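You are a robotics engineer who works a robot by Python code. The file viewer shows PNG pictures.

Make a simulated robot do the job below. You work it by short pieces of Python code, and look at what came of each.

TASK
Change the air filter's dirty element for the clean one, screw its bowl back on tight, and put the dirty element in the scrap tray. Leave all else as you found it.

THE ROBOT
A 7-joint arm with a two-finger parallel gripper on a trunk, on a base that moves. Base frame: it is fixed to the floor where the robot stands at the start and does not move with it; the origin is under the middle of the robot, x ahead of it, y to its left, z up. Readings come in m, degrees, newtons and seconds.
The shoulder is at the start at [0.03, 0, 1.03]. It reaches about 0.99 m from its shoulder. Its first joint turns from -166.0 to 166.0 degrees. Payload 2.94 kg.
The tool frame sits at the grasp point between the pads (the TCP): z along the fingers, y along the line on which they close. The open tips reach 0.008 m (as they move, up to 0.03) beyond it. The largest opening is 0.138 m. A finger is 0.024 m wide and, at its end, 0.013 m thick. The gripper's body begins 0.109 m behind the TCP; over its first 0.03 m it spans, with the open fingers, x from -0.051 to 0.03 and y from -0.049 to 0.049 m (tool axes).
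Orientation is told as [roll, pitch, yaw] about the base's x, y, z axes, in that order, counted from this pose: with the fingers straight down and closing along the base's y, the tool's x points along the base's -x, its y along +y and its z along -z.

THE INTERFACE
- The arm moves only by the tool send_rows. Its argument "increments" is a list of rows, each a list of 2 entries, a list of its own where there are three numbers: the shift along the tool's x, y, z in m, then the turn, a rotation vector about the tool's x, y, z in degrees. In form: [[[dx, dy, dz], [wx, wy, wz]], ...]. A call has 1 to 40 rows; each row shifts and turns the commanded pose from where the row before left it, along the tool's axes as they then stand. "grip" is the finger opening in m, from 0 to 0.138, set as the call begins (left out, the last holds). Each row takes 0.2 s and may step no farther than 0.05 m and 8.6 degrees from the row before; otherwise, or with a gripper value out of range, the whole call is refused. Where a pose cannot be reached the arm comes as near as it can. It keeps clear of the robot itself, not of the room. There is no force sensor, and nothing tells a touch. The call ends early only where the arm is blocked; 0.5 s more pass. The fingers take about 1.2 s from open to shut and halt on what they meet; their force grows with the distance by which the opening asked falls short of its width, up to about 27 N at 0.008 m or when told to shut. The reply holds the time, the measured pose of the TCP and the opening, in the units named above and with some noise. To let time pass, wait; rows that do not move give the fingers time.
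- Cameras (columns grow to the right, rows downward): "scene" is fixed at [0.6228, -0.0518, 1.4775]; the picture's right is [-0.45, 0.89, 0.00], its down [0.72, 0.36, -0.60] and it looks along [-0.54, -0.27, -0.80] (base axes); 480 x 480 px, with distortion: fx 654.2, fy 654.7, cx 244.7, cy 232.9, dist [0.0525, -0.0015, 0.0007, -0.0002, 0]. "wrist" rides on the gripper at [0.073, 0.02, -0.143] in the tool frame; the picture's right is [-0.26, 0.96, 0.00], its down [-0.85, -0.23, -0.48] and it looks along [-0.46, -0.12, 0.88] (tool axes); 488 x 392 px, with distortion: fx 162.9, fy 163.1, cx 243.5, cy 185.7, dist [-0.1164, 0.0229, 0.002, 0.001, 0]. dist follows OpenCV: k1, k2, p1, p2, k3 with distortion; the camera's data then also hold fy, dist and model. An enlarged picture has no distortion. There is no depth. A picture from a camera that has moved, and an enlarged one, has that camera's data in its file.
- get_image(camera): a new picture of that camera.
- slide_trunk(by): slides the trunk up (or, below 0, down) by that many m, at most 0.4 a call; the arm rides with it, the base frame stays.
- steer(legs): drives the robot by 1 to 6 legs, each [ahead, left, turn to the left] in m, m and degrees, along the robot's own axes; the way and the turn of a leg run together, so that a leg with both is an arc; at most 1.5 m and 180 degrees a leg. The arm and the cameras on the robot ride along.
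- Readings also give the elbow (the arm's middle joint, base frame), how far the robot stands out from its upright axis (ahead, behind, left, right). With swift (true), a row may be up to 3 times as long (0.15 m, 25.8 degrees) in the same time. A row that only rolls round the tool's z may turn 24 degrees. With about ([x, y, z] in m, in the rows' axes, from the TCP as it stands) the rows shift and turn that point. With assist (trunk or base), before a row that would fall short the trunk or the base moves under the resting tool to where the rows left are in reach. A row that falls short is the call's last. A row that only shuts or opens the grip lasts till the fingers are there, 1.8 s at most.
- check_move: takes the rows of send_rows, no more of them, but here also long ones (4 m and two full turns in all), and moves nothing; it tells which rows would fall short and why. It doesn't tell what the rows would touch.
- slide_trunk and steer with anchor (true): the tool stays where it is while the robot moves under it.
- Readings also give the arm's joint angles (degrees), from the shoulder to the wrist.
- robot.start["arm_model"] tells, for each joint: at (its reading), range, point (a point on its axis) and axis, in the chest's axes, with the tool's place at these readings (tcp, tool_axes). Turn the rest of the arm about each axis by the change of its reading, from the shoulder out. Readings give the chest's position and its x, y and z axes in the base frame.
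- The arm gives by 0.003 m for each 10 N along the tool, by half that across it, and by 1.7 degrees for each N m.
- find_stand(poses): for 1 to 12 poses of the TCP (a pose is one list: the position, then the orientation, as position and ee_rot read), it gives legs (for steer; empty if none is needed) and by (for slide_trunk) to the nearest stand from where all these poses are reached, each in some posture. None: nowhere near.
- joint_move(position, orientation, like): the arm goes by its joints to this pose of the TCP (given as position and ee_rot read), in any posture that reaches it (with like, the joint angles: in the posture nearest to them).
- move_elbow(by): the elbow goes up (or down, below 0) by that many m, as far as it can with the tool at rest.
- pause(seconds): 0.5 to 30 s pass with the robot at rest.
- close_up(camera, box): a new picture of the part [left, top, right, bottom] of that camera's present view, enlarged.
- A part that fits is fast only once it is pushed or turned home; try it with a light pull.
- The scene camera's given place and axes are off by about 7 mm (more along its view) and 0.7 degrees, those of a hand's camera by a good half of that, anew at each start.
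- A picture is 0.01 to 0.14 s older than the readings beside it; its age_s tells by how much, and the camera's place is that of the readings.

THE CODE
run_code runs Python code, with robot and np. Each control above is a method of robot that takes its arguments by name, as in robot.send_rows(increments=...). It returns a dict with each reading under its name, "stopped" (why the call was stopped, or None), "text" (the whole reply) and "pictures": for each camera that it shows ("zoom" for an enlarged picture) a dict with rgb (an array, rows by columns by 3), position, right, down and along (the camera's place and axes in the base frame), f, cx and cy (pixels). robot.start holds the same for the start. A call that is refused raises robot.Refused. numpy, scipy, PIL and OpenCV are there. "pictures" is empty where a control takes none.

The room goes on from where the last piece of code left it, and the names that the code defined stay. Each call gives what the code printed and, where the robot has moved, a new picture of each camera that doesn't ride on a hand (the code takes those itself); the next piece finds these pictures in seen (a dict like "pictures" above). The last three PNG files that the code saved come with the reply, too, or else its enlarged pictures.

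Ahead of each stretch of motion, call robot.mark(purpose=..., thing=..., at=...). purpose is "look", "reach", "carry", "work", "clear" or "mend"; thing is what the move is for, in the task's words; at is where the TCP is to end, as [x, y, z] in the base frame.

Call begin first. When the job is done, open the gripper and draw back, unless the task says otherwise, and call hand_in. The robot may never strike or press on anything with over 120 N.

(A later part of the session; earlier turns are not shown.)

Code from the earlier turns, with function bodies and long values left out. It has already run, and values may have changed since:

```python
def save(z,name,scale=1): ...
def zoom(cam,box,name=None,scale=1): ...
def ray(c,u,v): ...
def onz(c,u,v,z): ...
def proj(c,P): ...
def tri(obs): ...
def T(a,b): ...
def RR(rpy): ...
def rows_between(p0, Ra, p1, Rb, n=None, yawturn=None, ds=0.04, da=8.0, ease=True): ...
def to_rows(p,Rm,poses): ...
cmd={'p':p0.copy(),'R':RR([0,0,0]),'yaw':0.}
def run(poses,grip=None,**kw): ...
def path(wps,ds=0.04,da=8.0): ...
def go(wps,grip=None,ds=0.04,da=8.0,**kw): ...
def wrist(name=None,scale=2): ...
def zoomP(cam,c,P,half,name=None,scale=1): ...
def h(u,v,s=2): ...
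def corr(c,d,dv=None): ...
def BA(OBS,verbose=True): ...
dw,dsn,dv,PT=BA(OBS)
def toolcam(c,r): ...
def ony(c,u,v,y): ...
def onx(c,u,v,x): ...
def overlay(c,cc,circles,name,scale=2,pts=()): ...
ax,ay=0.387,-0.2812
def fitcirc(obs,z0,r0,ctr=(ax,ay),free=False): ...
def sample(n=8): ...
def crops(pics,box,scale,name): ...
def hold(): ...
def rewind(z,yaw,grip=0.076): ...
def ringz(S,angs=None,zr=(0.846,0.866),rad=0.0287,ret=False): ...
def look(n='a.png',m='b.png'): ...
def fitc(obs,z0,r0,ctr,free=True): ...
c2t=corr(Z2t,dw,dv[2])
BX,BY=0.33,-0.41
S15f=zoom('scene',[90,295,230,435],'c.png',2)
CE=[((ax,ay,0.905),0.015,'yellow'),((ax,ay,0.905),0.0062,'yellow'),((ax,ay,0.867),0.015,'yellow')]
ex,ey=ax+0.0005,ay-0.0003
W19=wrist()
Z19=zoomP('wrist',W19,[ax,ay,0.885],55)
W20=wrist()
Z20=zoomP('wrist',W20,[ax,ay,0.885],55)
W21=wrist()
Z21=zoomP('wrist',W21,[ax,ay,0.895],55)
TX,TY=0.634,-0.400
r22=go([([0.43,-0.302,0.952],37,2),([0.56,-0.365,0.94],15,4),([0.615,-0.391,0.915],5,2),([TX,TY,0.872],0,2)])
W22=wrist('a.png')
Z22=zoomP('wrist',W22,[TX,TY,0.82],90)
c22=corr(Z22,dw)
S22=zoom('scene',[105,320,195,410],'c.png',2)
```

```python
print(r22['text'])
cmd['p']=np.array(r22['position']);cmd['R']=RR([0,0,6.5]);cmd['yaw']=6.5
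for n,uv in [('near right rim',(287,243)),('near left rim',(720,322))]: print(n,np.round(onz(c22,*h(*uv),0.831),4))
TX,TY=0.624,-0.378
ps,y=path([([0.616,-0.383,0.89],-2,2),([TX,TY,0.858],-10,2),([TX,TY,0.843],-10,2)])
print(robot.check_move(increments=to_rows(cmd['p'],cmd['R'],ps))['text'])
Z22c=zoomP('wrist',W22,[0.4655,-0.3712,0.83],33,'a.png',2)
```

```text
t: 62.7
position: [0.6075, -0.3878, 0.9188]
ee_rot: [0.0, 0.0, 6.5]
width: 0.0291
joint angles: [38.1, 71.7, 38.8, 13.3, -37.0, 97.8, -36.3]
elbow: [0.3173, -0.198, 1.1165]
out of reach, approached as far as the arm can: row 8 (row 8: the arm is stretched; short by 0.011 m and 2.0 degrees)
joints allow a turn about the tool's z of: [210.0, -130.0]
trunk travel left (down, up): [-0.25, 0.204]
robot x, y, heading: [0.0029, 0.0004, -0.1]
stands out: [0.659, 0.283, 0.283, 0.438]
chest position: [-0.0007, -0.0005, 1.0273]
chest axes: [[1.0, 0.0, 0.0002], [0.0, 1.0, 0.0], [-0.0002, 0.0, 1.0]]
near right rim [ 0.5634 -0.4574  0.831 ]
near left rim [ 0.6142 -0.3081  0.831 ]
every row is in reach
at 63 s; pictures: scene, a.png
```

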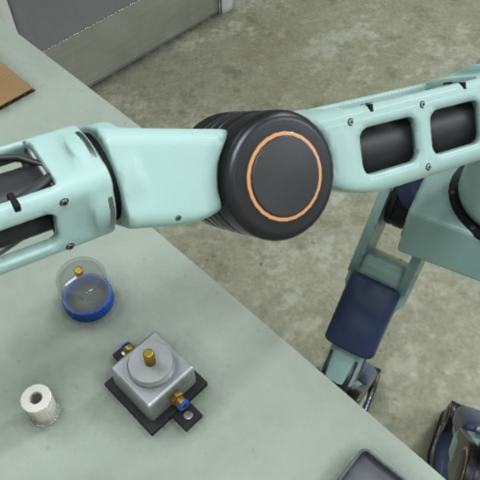

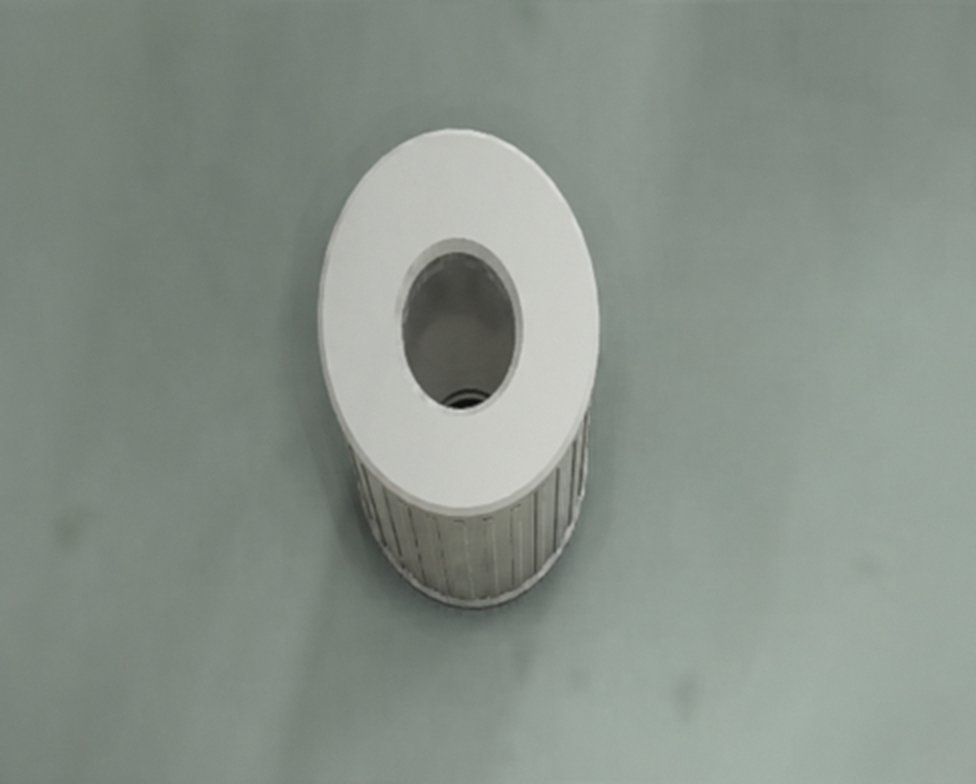

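```python
robot.mark(purpose='carry',thing="dirty element",at=[TX,TY,0.843])
r23=go([([0.616,-0.383,0.89],-2,2),([TX,TY,0.856],-10,2)])
print(r23['text'])
W23=wrist(); Z23=zoomP('wrist',W23,[TX,TY,0.82],90)
c23=corr(Z23,dw)
overlay(Z23,c23,[((TX,TY,0.813),0.015,'yellow')],'b.png',pts=[[0.6152,-0.311,0.8315],[0.6747,-0.4965,0.8309],[0.6669,-0.488,0.8139]])
```

```text
t 64.0 pos [0.6205, -0.3785, 0.8539] rot [-0.2, 0.1, -10.1] w 0.0291 j [39.9, 73.5, 40.0, 22.9, -38.3, 88.8, -15.3] stop None | err mm [-3.5 -0.5 -2.1]
t: 64.0
position: [0.6205, -0.3785, 0.8539]
ee_rot: [-0.2, 0.1, -10.1]
width: 0.0291
joint angles: [39.9, 73.5, 40.0, 22.9, -38.3, 88.8, -15.3]
elbow: [0.3162, -0.2095, 1.1068]
joints allow a turn about the tool's z of: [190.0, -160.0]
trunk travel left (down, up): [-0.25, 0.204]
robot x, y, heading: [0.0029, 0.0004, -0.1]
stands out: [0.675, 0.283, 0.283, 0.431]
chest position: [-0.0001, 0.0003, 1.0309]
chest axes: [[1.0, 0.0, -0.0002], [0.0, 1.0, 0.0], [0.0002, 0.0, 1.0]]
at 64 s; pictures: scene, b.png
```

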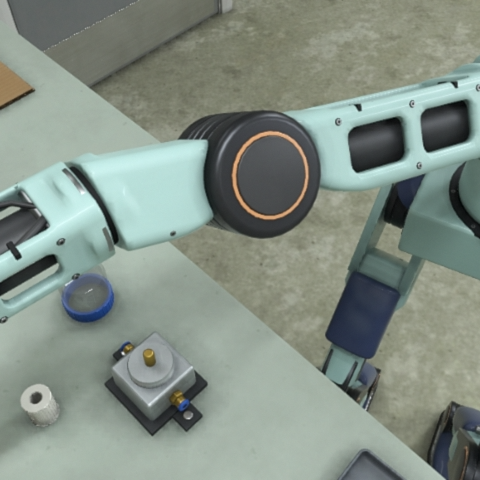

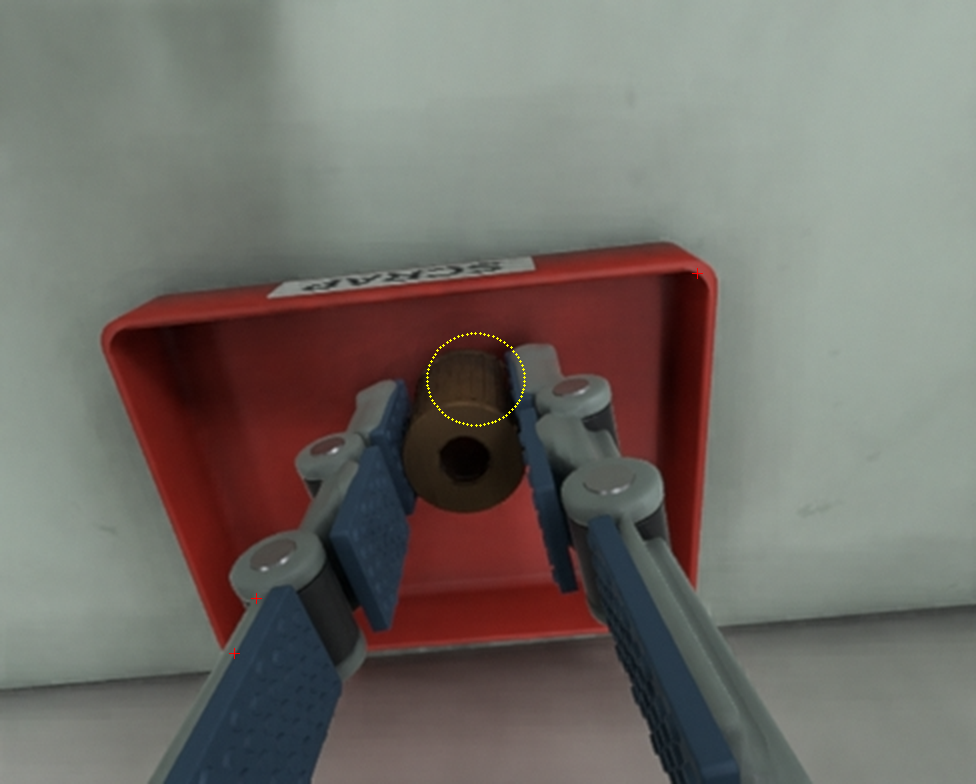

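```python
r24=go([([TX,TY,0.847],-10,1),([TX,TY,0.8425],-10,1)])
robot.mark(purpose='clear',thing="dirty element",at=[0.612,-0.377,0.90])
ps,y=path([([TX-0.001,TY,0.865],-10,1),([0.614,-0.377,0.895],-8,1)])
r25=run(hold()+ps,grip=0.052);cmd['yaw']=y
W25=wrist(); Z25=zoomP('wrist',W25,[TX,TY,0.82],80,'a.png',2)
CX,CY=0.4655,-0.3712
robot.mark(purpose='reach',thing="clean element",at=[CX,CY,0.840])
r26=go([([0.585,-0.376,0.912],0,1),([0.50,-0.372,0.908],30,4),([CX+0.002,CY,0.885],44,2)],grip=0.055)
W26=wrist('b.png'); Z26=zoomP('wrist',W26,[CX,CY,0.83],50)
CC=[((CX,CY,0.848),0.015,'red'),((CX,CY,0.848),0.0062,'red'),((CX,CY,0.810),0.015,'red')]
overlay(Z26,corr(Z26,dw),CC,'c.png')
```

```text
t 64.6 pos [0.6215, -0.3794, 0.8429] rot [-0.3, 0.0, -10.0] w 0.0291 j [40.2, 73.9, 39.8, 24.5, -38.2, 87.0, -14.8] stop None | err mm [-2.5 -1.4  0.4]
t 66.3 pos [0.6112, -0.3759, 0.8931] rot [-0.3, 0.1, -8.2] w 0.0524 j [42.0, 68.0, 40.0, 28.4, -36.8, 89.5, -16.0] stop None | err mm [-2.8  1.1 -1.9]
t 68.2 pos [0.4639, -0.3704, 0.8842] rot [-0.2, 0.1, 44.1] w 0.055 j [71.8, 48.6, 52.6, 81.0, -39.7, 69.5, -59.0] stop None | err mm [-3.6  0.8 -0.8]
at 68 s; pictures: scene, a.png, b.png, c.png
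```

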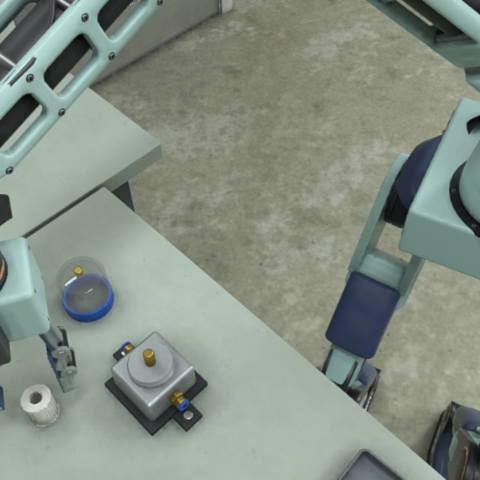

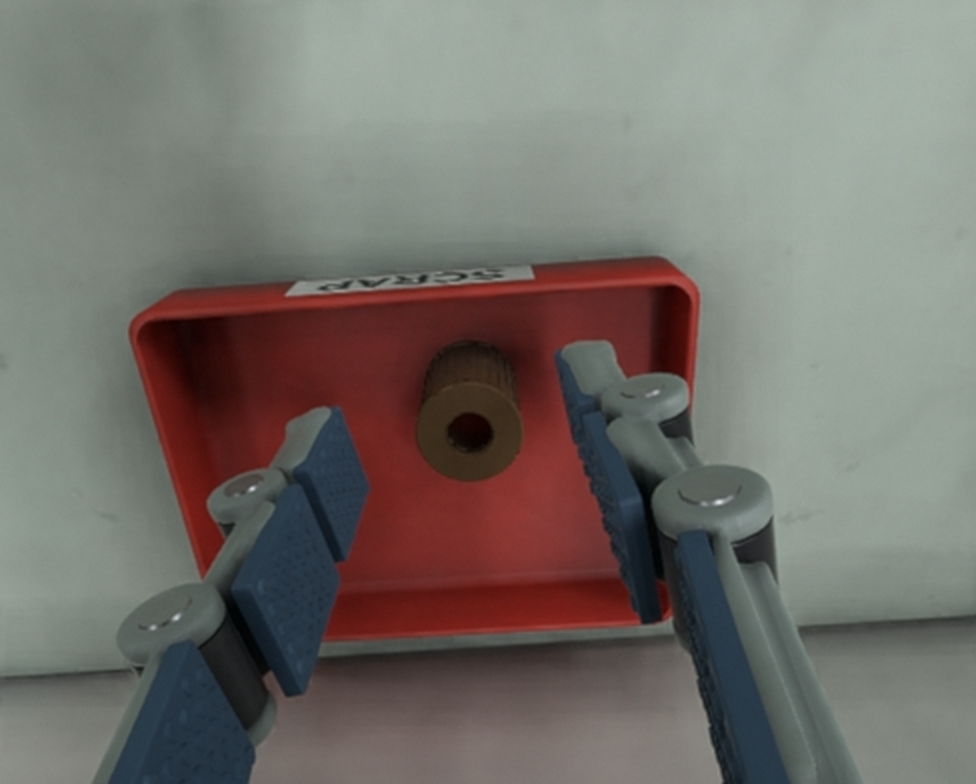

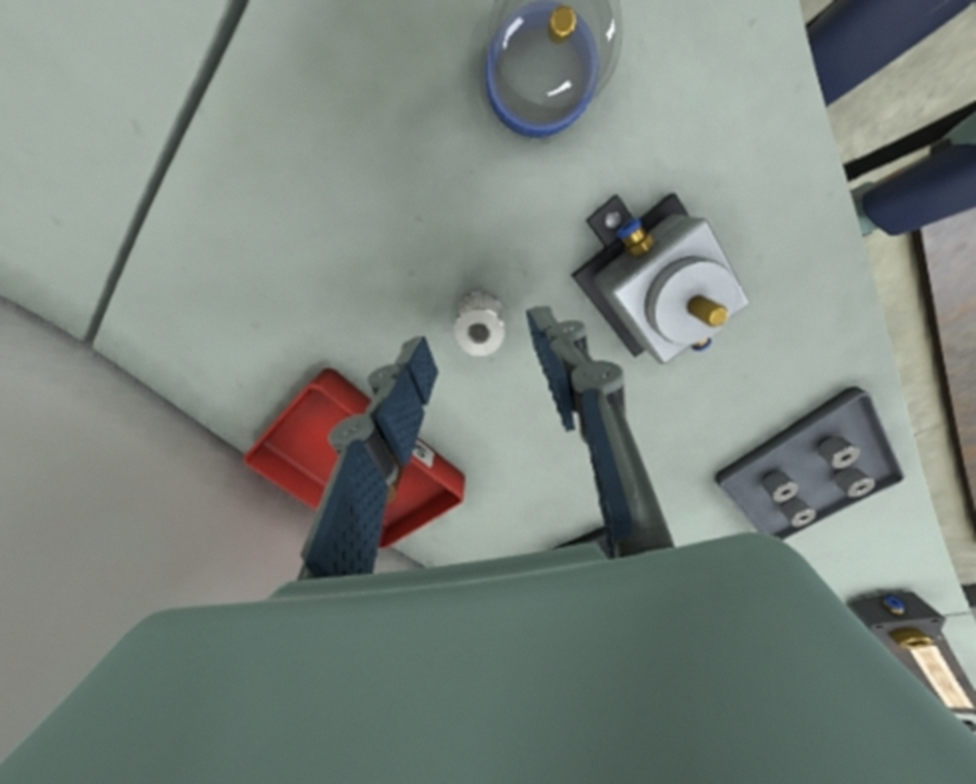

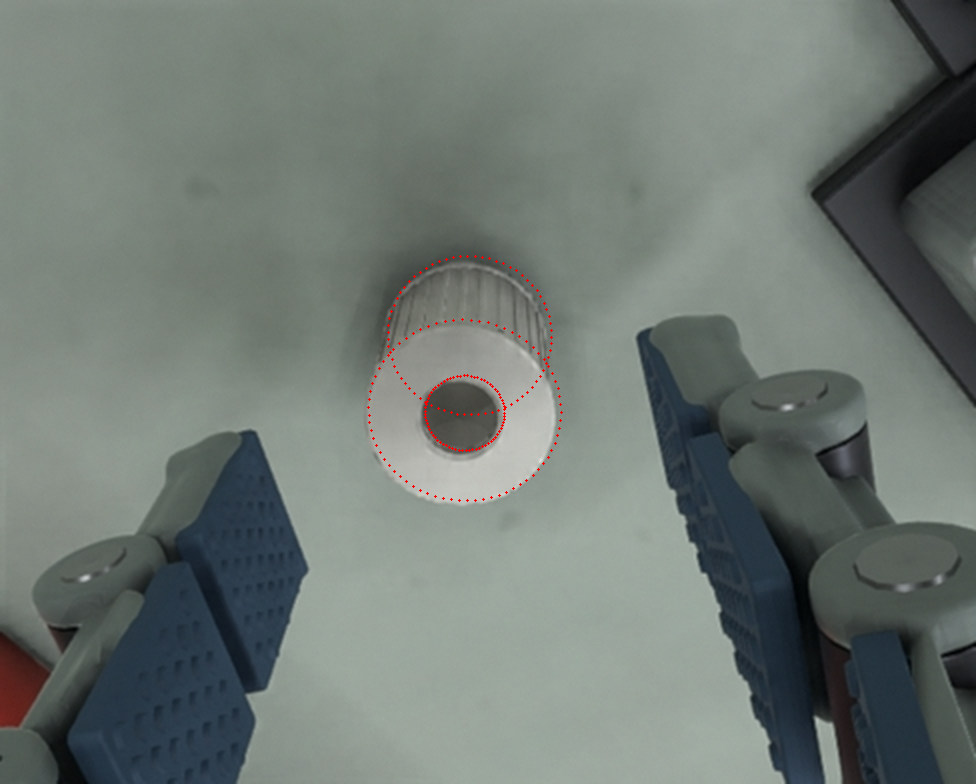

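```python
cmd['p']=cmd['p']+np.array([-0.0028,0,0])
Z26s=zoomP('wrist',W26,[ax,ay,0.86],50,'c.png',2)
Z26b=zoomP('wrist',W26,[BX,BY,0.83],50)
gx,gy=CX+0.0008,CY+0.0002
r27=go([([gx,gy,0.86],44,1),([gx,gy,0.8415],44,2)],grip=0.048)
r28=run(hold(),grip=0.0)
W28=wrist(); Z28=zoomP('wrist',W28,[CX,CY,0.83],55)
overlay(Z28,corr(Z28,dw),CC,'a.png')
S28=zoom('scene',[0,340,110,450],'b.png',2)
```

```text
t 69.2 pos [0.4666, -0.3696, 0.8399] rot [0.4, 0.0, 44.1] w 0.0484 j [70.9, 52.2, 50.9, 82.4, -42.1, 65.9, -57.5] stop None | err mm [ 0.3  1.4 -1.6]
t 69.9 pos [0.4674, -0.37, 0.8395] rot [0.4, 0.0, 44.1] w 0.0294 j [71.0, 52.1, 50.9, 82.5, -42.0, 65.9, -57.5] stop None | err mm [ 1.1  1.  -2. ]
at 70 s; pictures: scene, c.png, a.png, b.png
```

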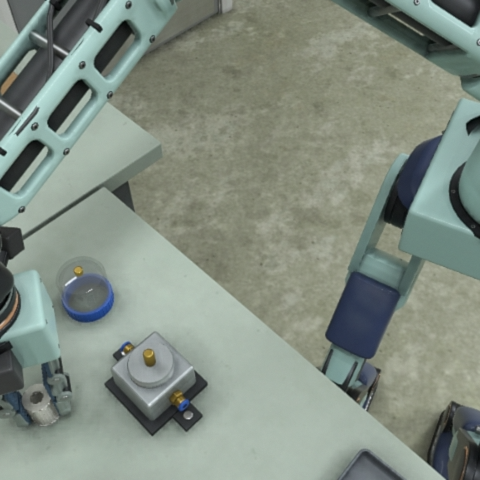

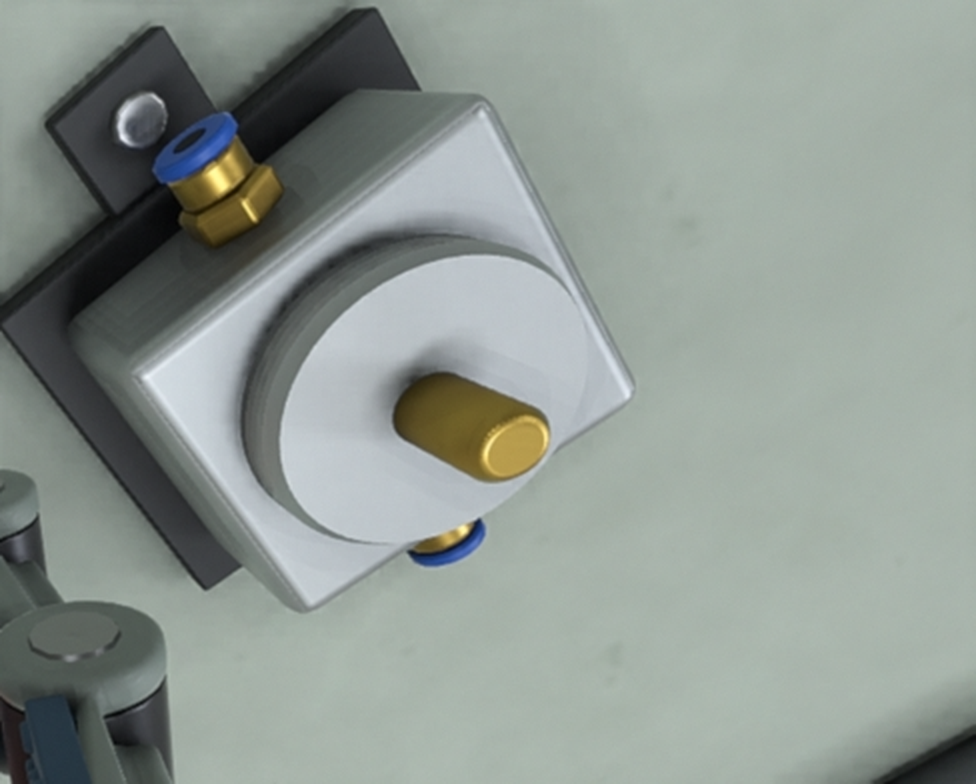

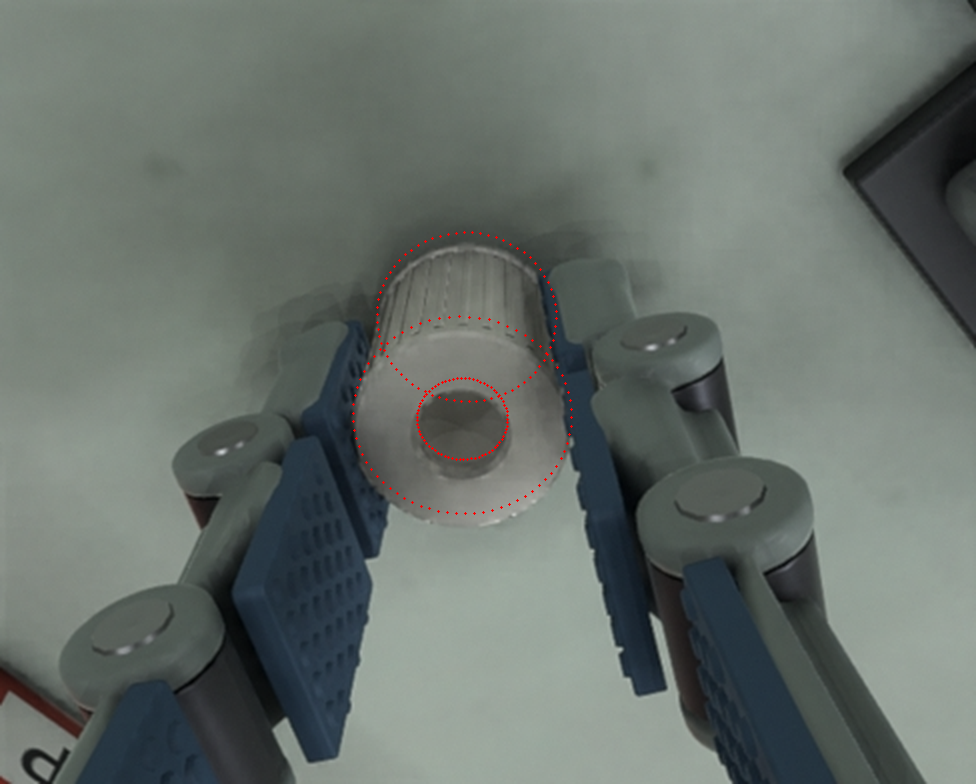

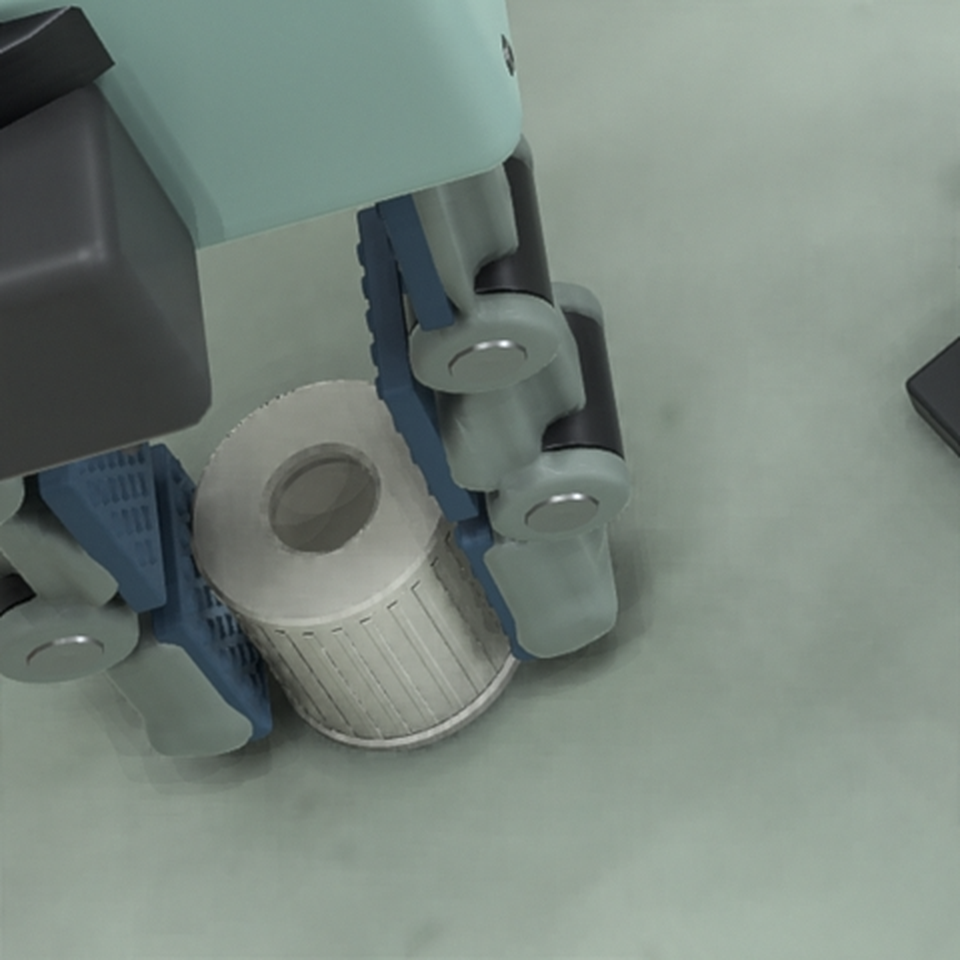

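```python
sp,e=tri([(corr(S22,dsn),*h(458,348)),(corr(Z26s,dw),*h(517,445))]);print(sp,e)
o,d=ray(corr(S22,dsn),*h(458,348)); s=((np.array([ax,ay])-o[:2])@d[:2])/(d[:2]@d[:2]); print('on axis',o+d*s)
print('neck top',fitcirc([(corr(S22,dsn),[(246,470),(510,236),(721,430),(460,667)])],0.867,0.022))
print('neck low',fitcirc([(corr(S22,dsn),[(470,730),(300,665),(660,680),(746,490)])],0.855,0.024))
print('spigot base',fitcirc([(corr(S22,dsn),[(480,501),(425,465),(543,440)])],0.867,0.0055))
robot.mark(purpose='carry',thing="clean element",at=[ax,ay,0.896])
px,py=ax+0.0005,ay
r29=go([([gx,gy,0.86],44,1),([gx-0.004,gy+0.005,0.895],44,1),([0.445,-0.347,0.925],44,1),([0.418,-0.316,0.938],44,1),([0.396,-0.291,0.936],44,1),([px,py,0.93],44,1),([px,py,0.923],44,1)])
W29=wrist(); Z29=zoomP('wrist',W29,[ax,ay,0.885],55)
c29=corr(Z29,dw)
CS=[((ax,ay,0.867),0.0222,'yellow'),((ax,ay,0.867),0.0055,'yellow')]
overlay(Z29,c29,CS,'a.png',pts=[PT[k] for k in ['B','C','D','E','H','I','J','G']])
S29=zoom('scene',[100,300,200,400],'b.png',2)
```

```text
[ 0.38784026 -0.28182246  0.88528868] [np.float64(0.0009546275743667667), np.float64(0.0009546275743667933)]
on axis [ 0.38717895 -0.28137968  0.88615458]
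neck top (array([0.8656, 0.0227]), array([ 0.4, -0.1, -0.3,  0. ]))
neck low (array([0.8528, 0.0241]), array([-0.7,  0.5,  0.6, -0.4]))
spigot base (array([0.866 , 0.0058]), array([ 0.1,  0.3, -0.4]))
t 71.7 pos [0.3892, -0.2815, 0.9229] rot [0.4, 0.0, 44.1] w 0.0294 j [85.6, 31.7, 62.2, 105.1, -31.3, 63.0, -55.8] stop None | err mm [ 1.7 -0.3 -0.1]
at 72 s; pictures: scene, a.png, b.png
```

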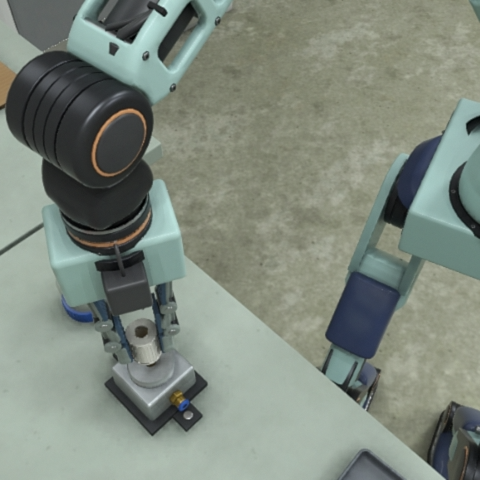

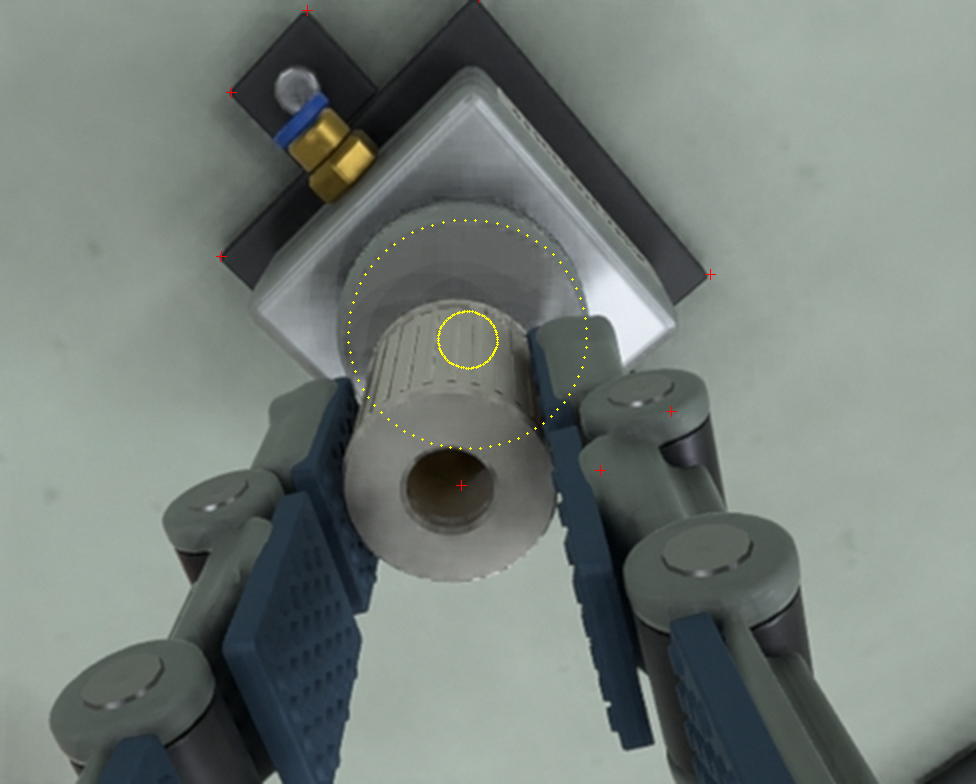

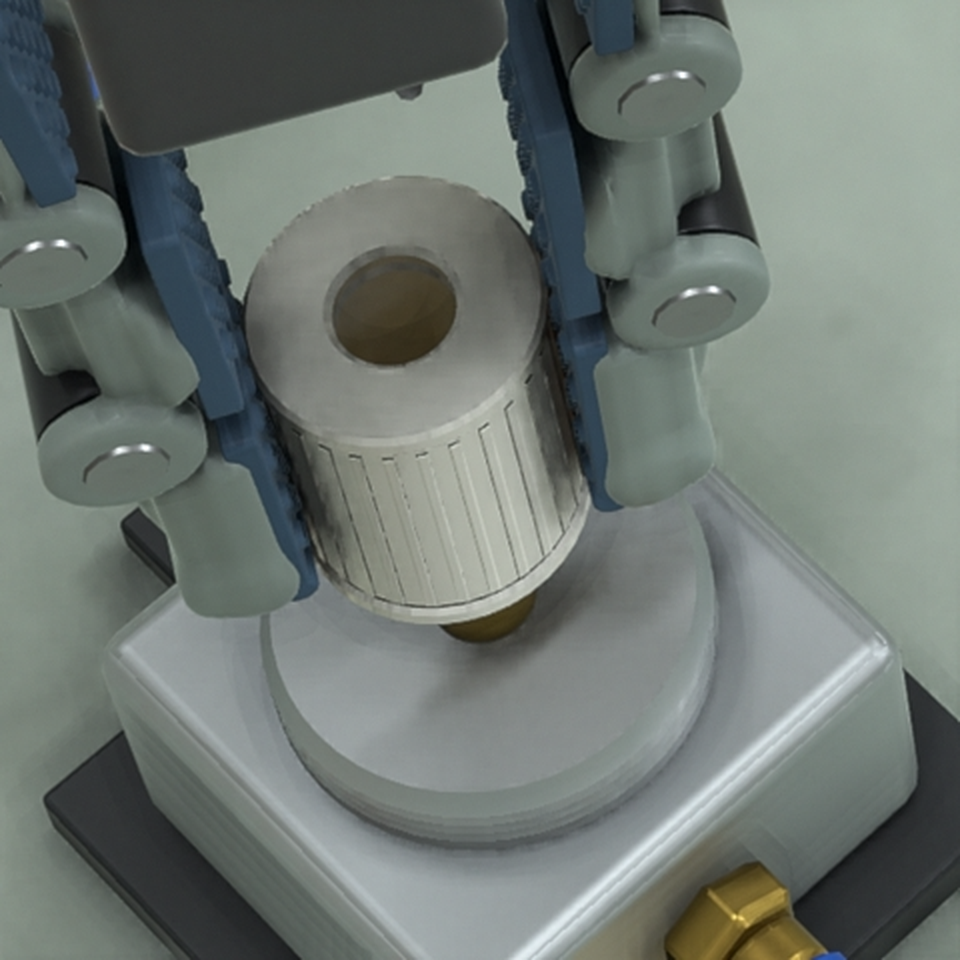

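```python
cs29=corr(S29,dsn)
P,e=tri([(cs29,*h(394,307)),(c29,*h(450,489))]);print('top',np.round(P,4),np.round(np.array(e)*1e3,2))
print('top fit',fitc([(cs29,2,[(245,315),(400,177),(546,295),(385,440)]),(c29,2,[(345,490),(450,581),(555,495),(450,392)])],0.931,0.015,P[:2]))
print('bot fit',fitc([(cs29,2,[(430,624),(350,598),(530,590),(585,520)]),(c29,2,[(455,299),(400,320),(510,320),(372,360)])],0.893,0.015,P[:2]))
CE2=[((ax,ay,P[2]),0.015,'red'),((ax,ay,P[2]-0.038),0.015,'red'),((ax,ay,0.866),0.0227,'yellow')]
overlay(Z29,c29,CE2,'a.png');overlay(S29,cs29,CE2,'b.png')
```

```text
top [ 0.3881 -0.2827  0.9286] [0.33 0.33]
top fit (array([ 0.9288,  0.0146,  0.3881, -0.2826]), array([-0.2,  0.1,  0.6,  0. ,  0.2, -0. , -0.6, -0.2]))
bot fit (array([ 0.8901,  0.015 ,  0.3881, -0.2823]), array([ 0. , -0.2, -0. ,  0.3,  0.3,  0.1, -0.5,  0.1]))
at 72 s; pictures: a.png, b.png
```

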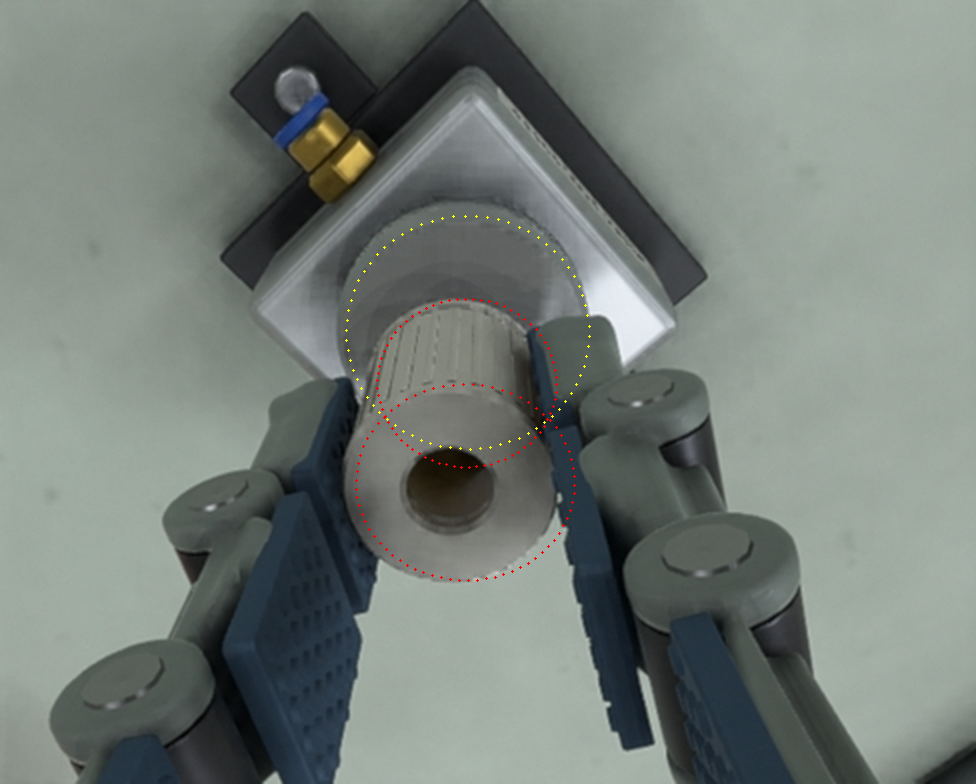

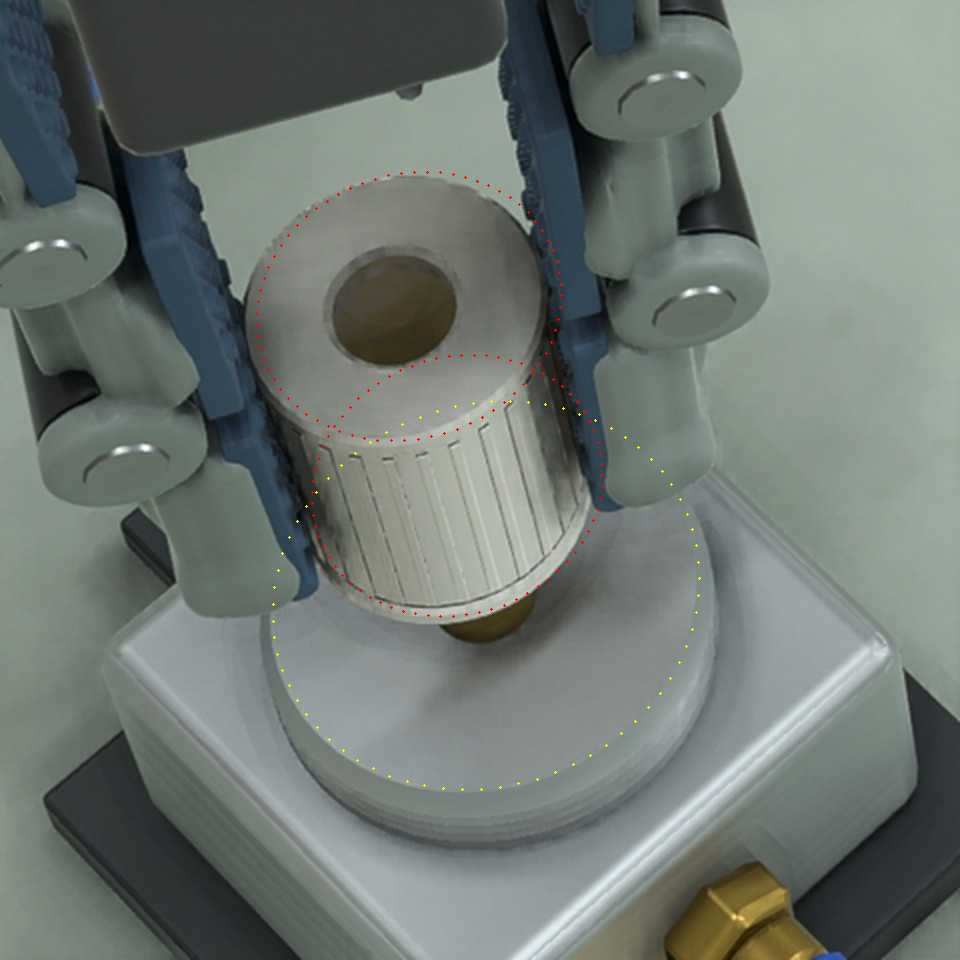

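```python
px,py=px-0.001,py+0.0012
r30=go([([px,py,0.9215],44,1),([px,py,0.903],44,4)])
def elem_look():
    W=wrist(); Z=zoomP('wrist',W,[ax,ay,0.885],55)
    CE3=[((ax,ay,0.905),0.015,'red'),((ax,ay,0.867),0.015,'red')]
    overlay(Z,corr(Z,dw),CE3,'a.png',pts=[PT[k] for k in ['B','C','D','E','H','I','J','G']])
    S=zoom('scene',[100,300,200,400]); overlay(S,corr(S,dsn),CE3,'b.png'); return W,Z,S
W30,Z30,S30=elem_look()
```

```text
t 73.2 pos [0.3878, -0.2809, 0.9035] rot [0.0, -0.1, 44.1] w 0.0294 j [84.9, 32.6, 60.9, 107.1, -32.6, 60.0, -54.8] stop None | err mm [ 1.3 -0.9  0.5]
at 73 s; pictures: scene, a.png, b.png
```

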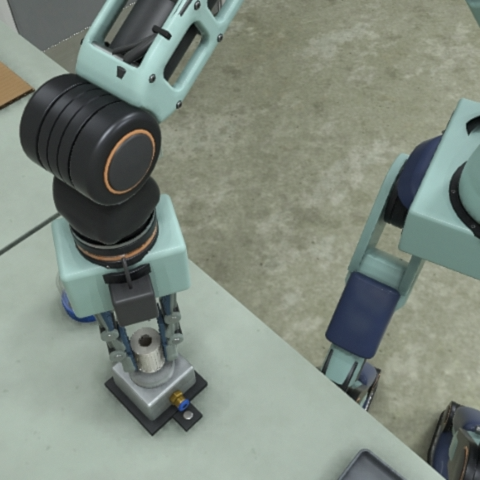

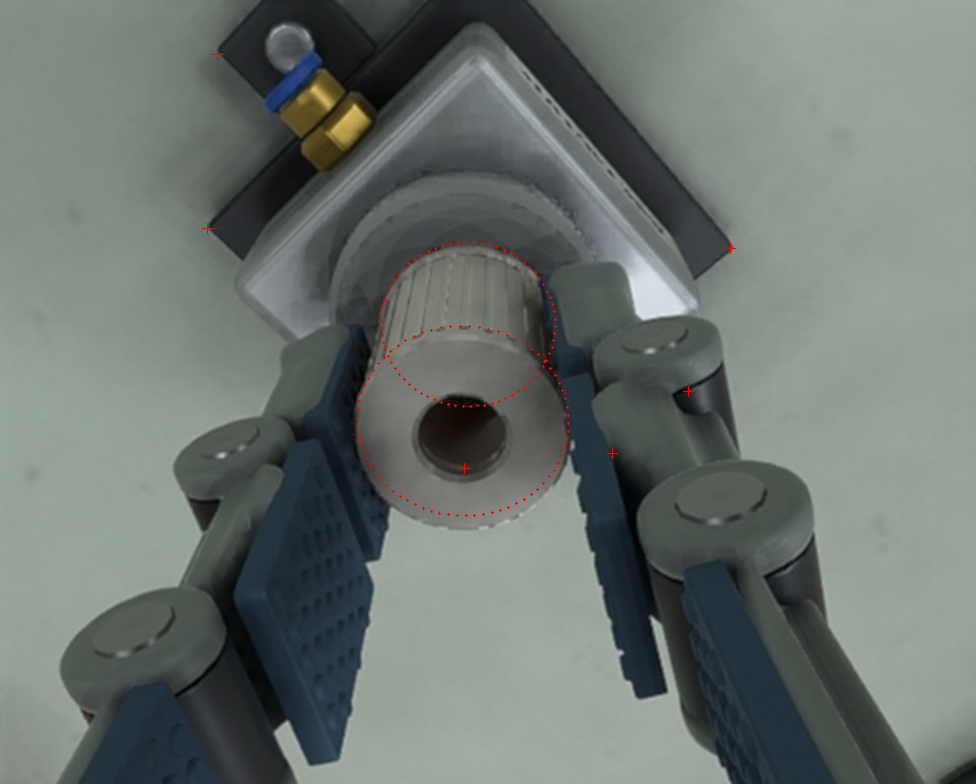

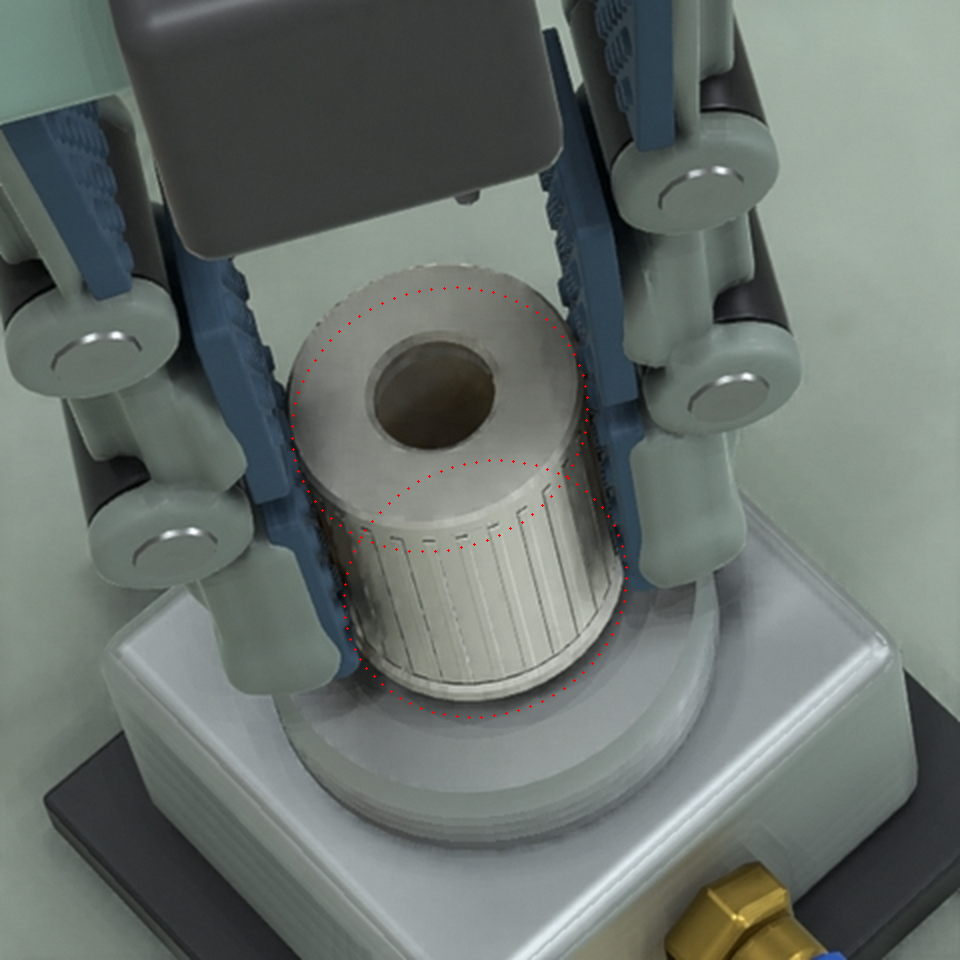

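```python
robot.mark(purpose='work',thing="clean element",at=[ax,ay,0.898])
r31=go([([px,py,0.8915],44,4)])
W31,Z31,S31=elem_look()
S31b=zoom('scene',[90,295,230,435]); crops([S15f,S31b],(120,105,275,290),3,'c.png')
```

```text
t 74.3 pos [0.3874, -0.2788, 0.8983] rot [-0.1, 0.1, 44.2] w 0.0285 j [84.0, 33.0, 60.0, 107.3, -33.3, 59.4, -54.1] stop None | err mm [0.9 1.2 6.8]
at 74 s; pictures: scene, a.png, b.png, c.png
```

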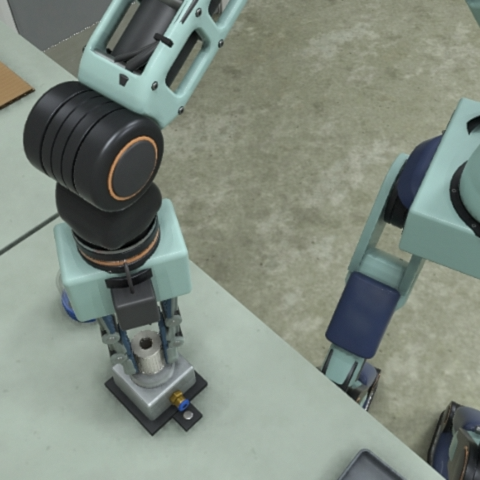

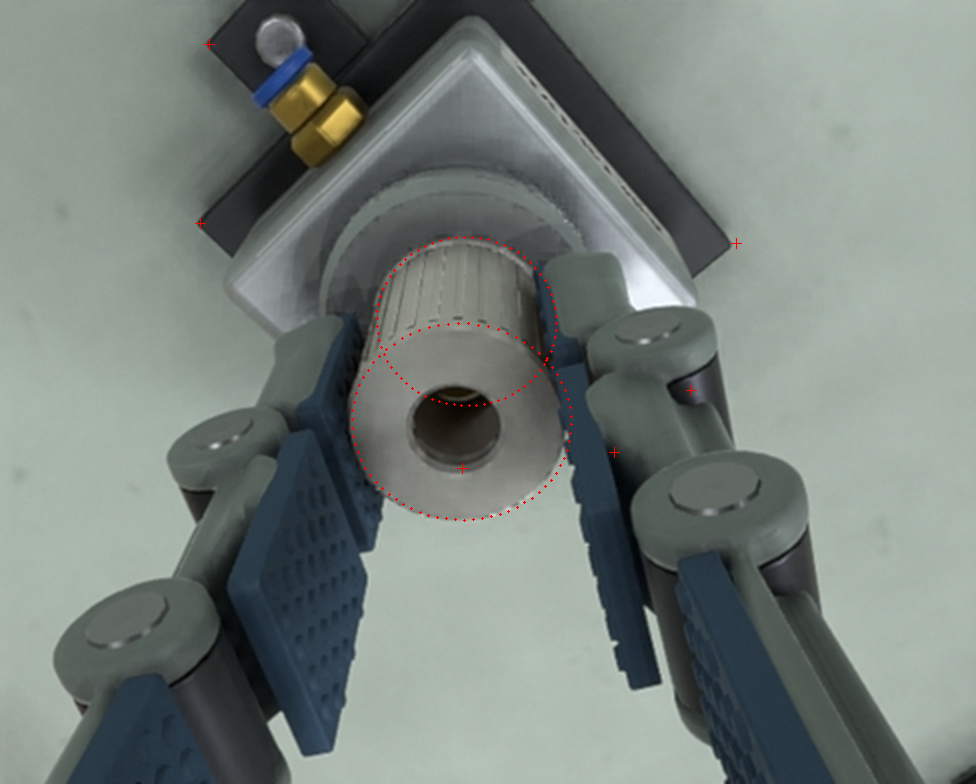

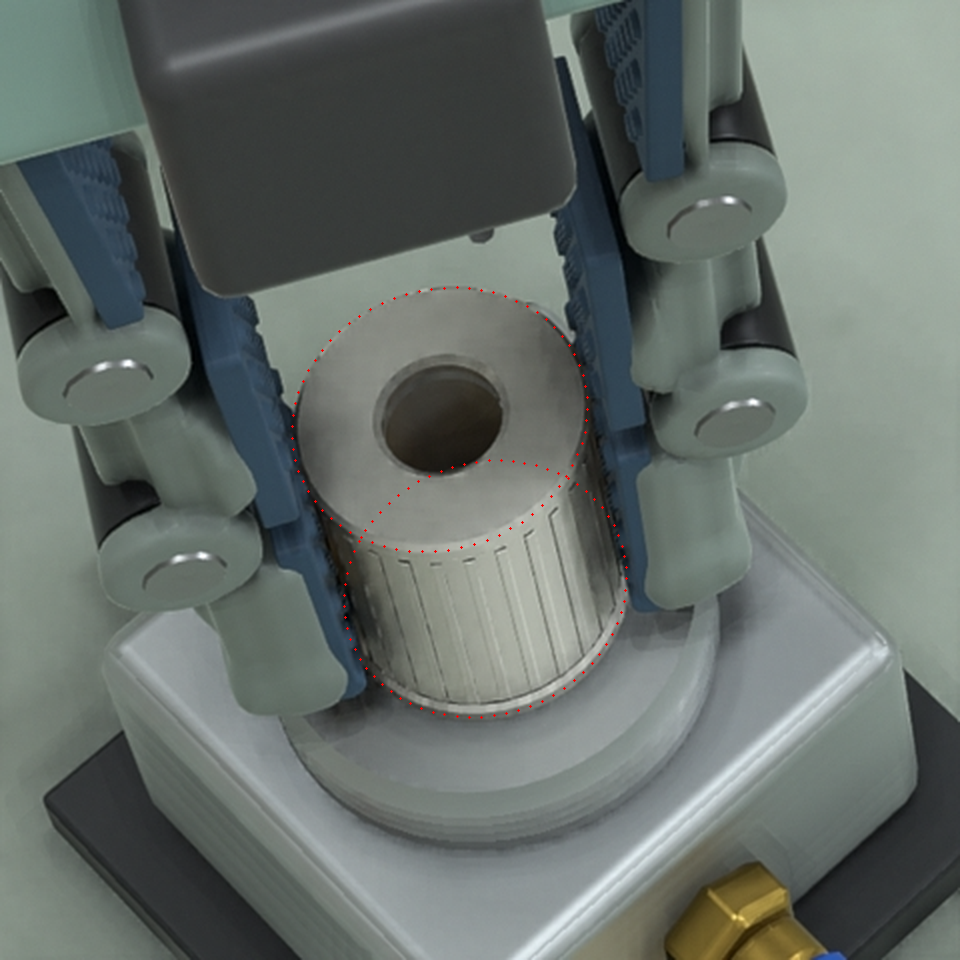

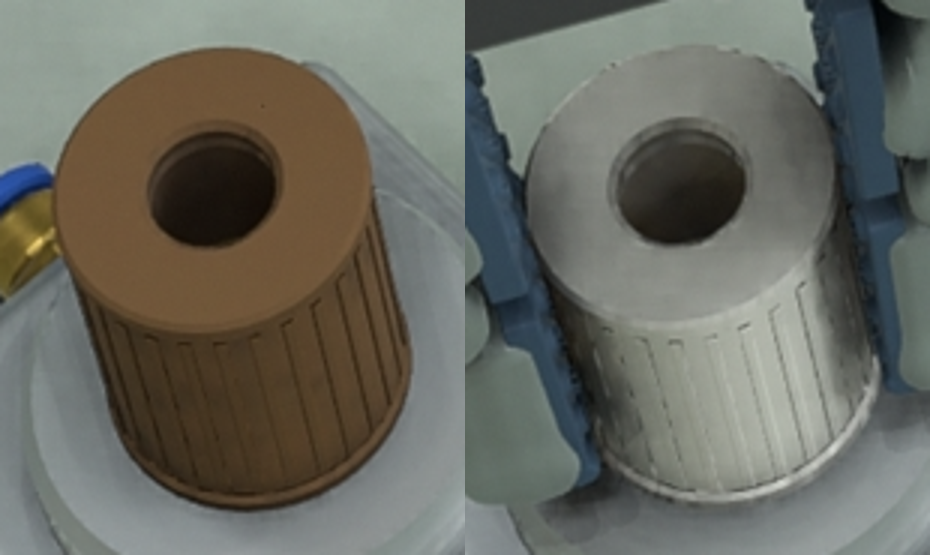

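```python
r32=go([([px,py-0.0005,0.888],44,2)])
W32,Z32,S32=elem_look()
S32b=zoom('scene',[90,295,230,435]); crops([S15f,S31b,S32b],(130,105,265,290),3,'c.png')
```

```text
t 75.0 pos [0.3877, -0.28, 0.897] rot [-0.2, 0.1, 44.3] w 0.0285 j [83.9, 33.2, 59.9, 107.2, -33.4, 59.4, -54.4] stop None | err mm [1.2 0.5 9. ]
at 75 s; pictures: scene, a.png, b.png, c.png
```

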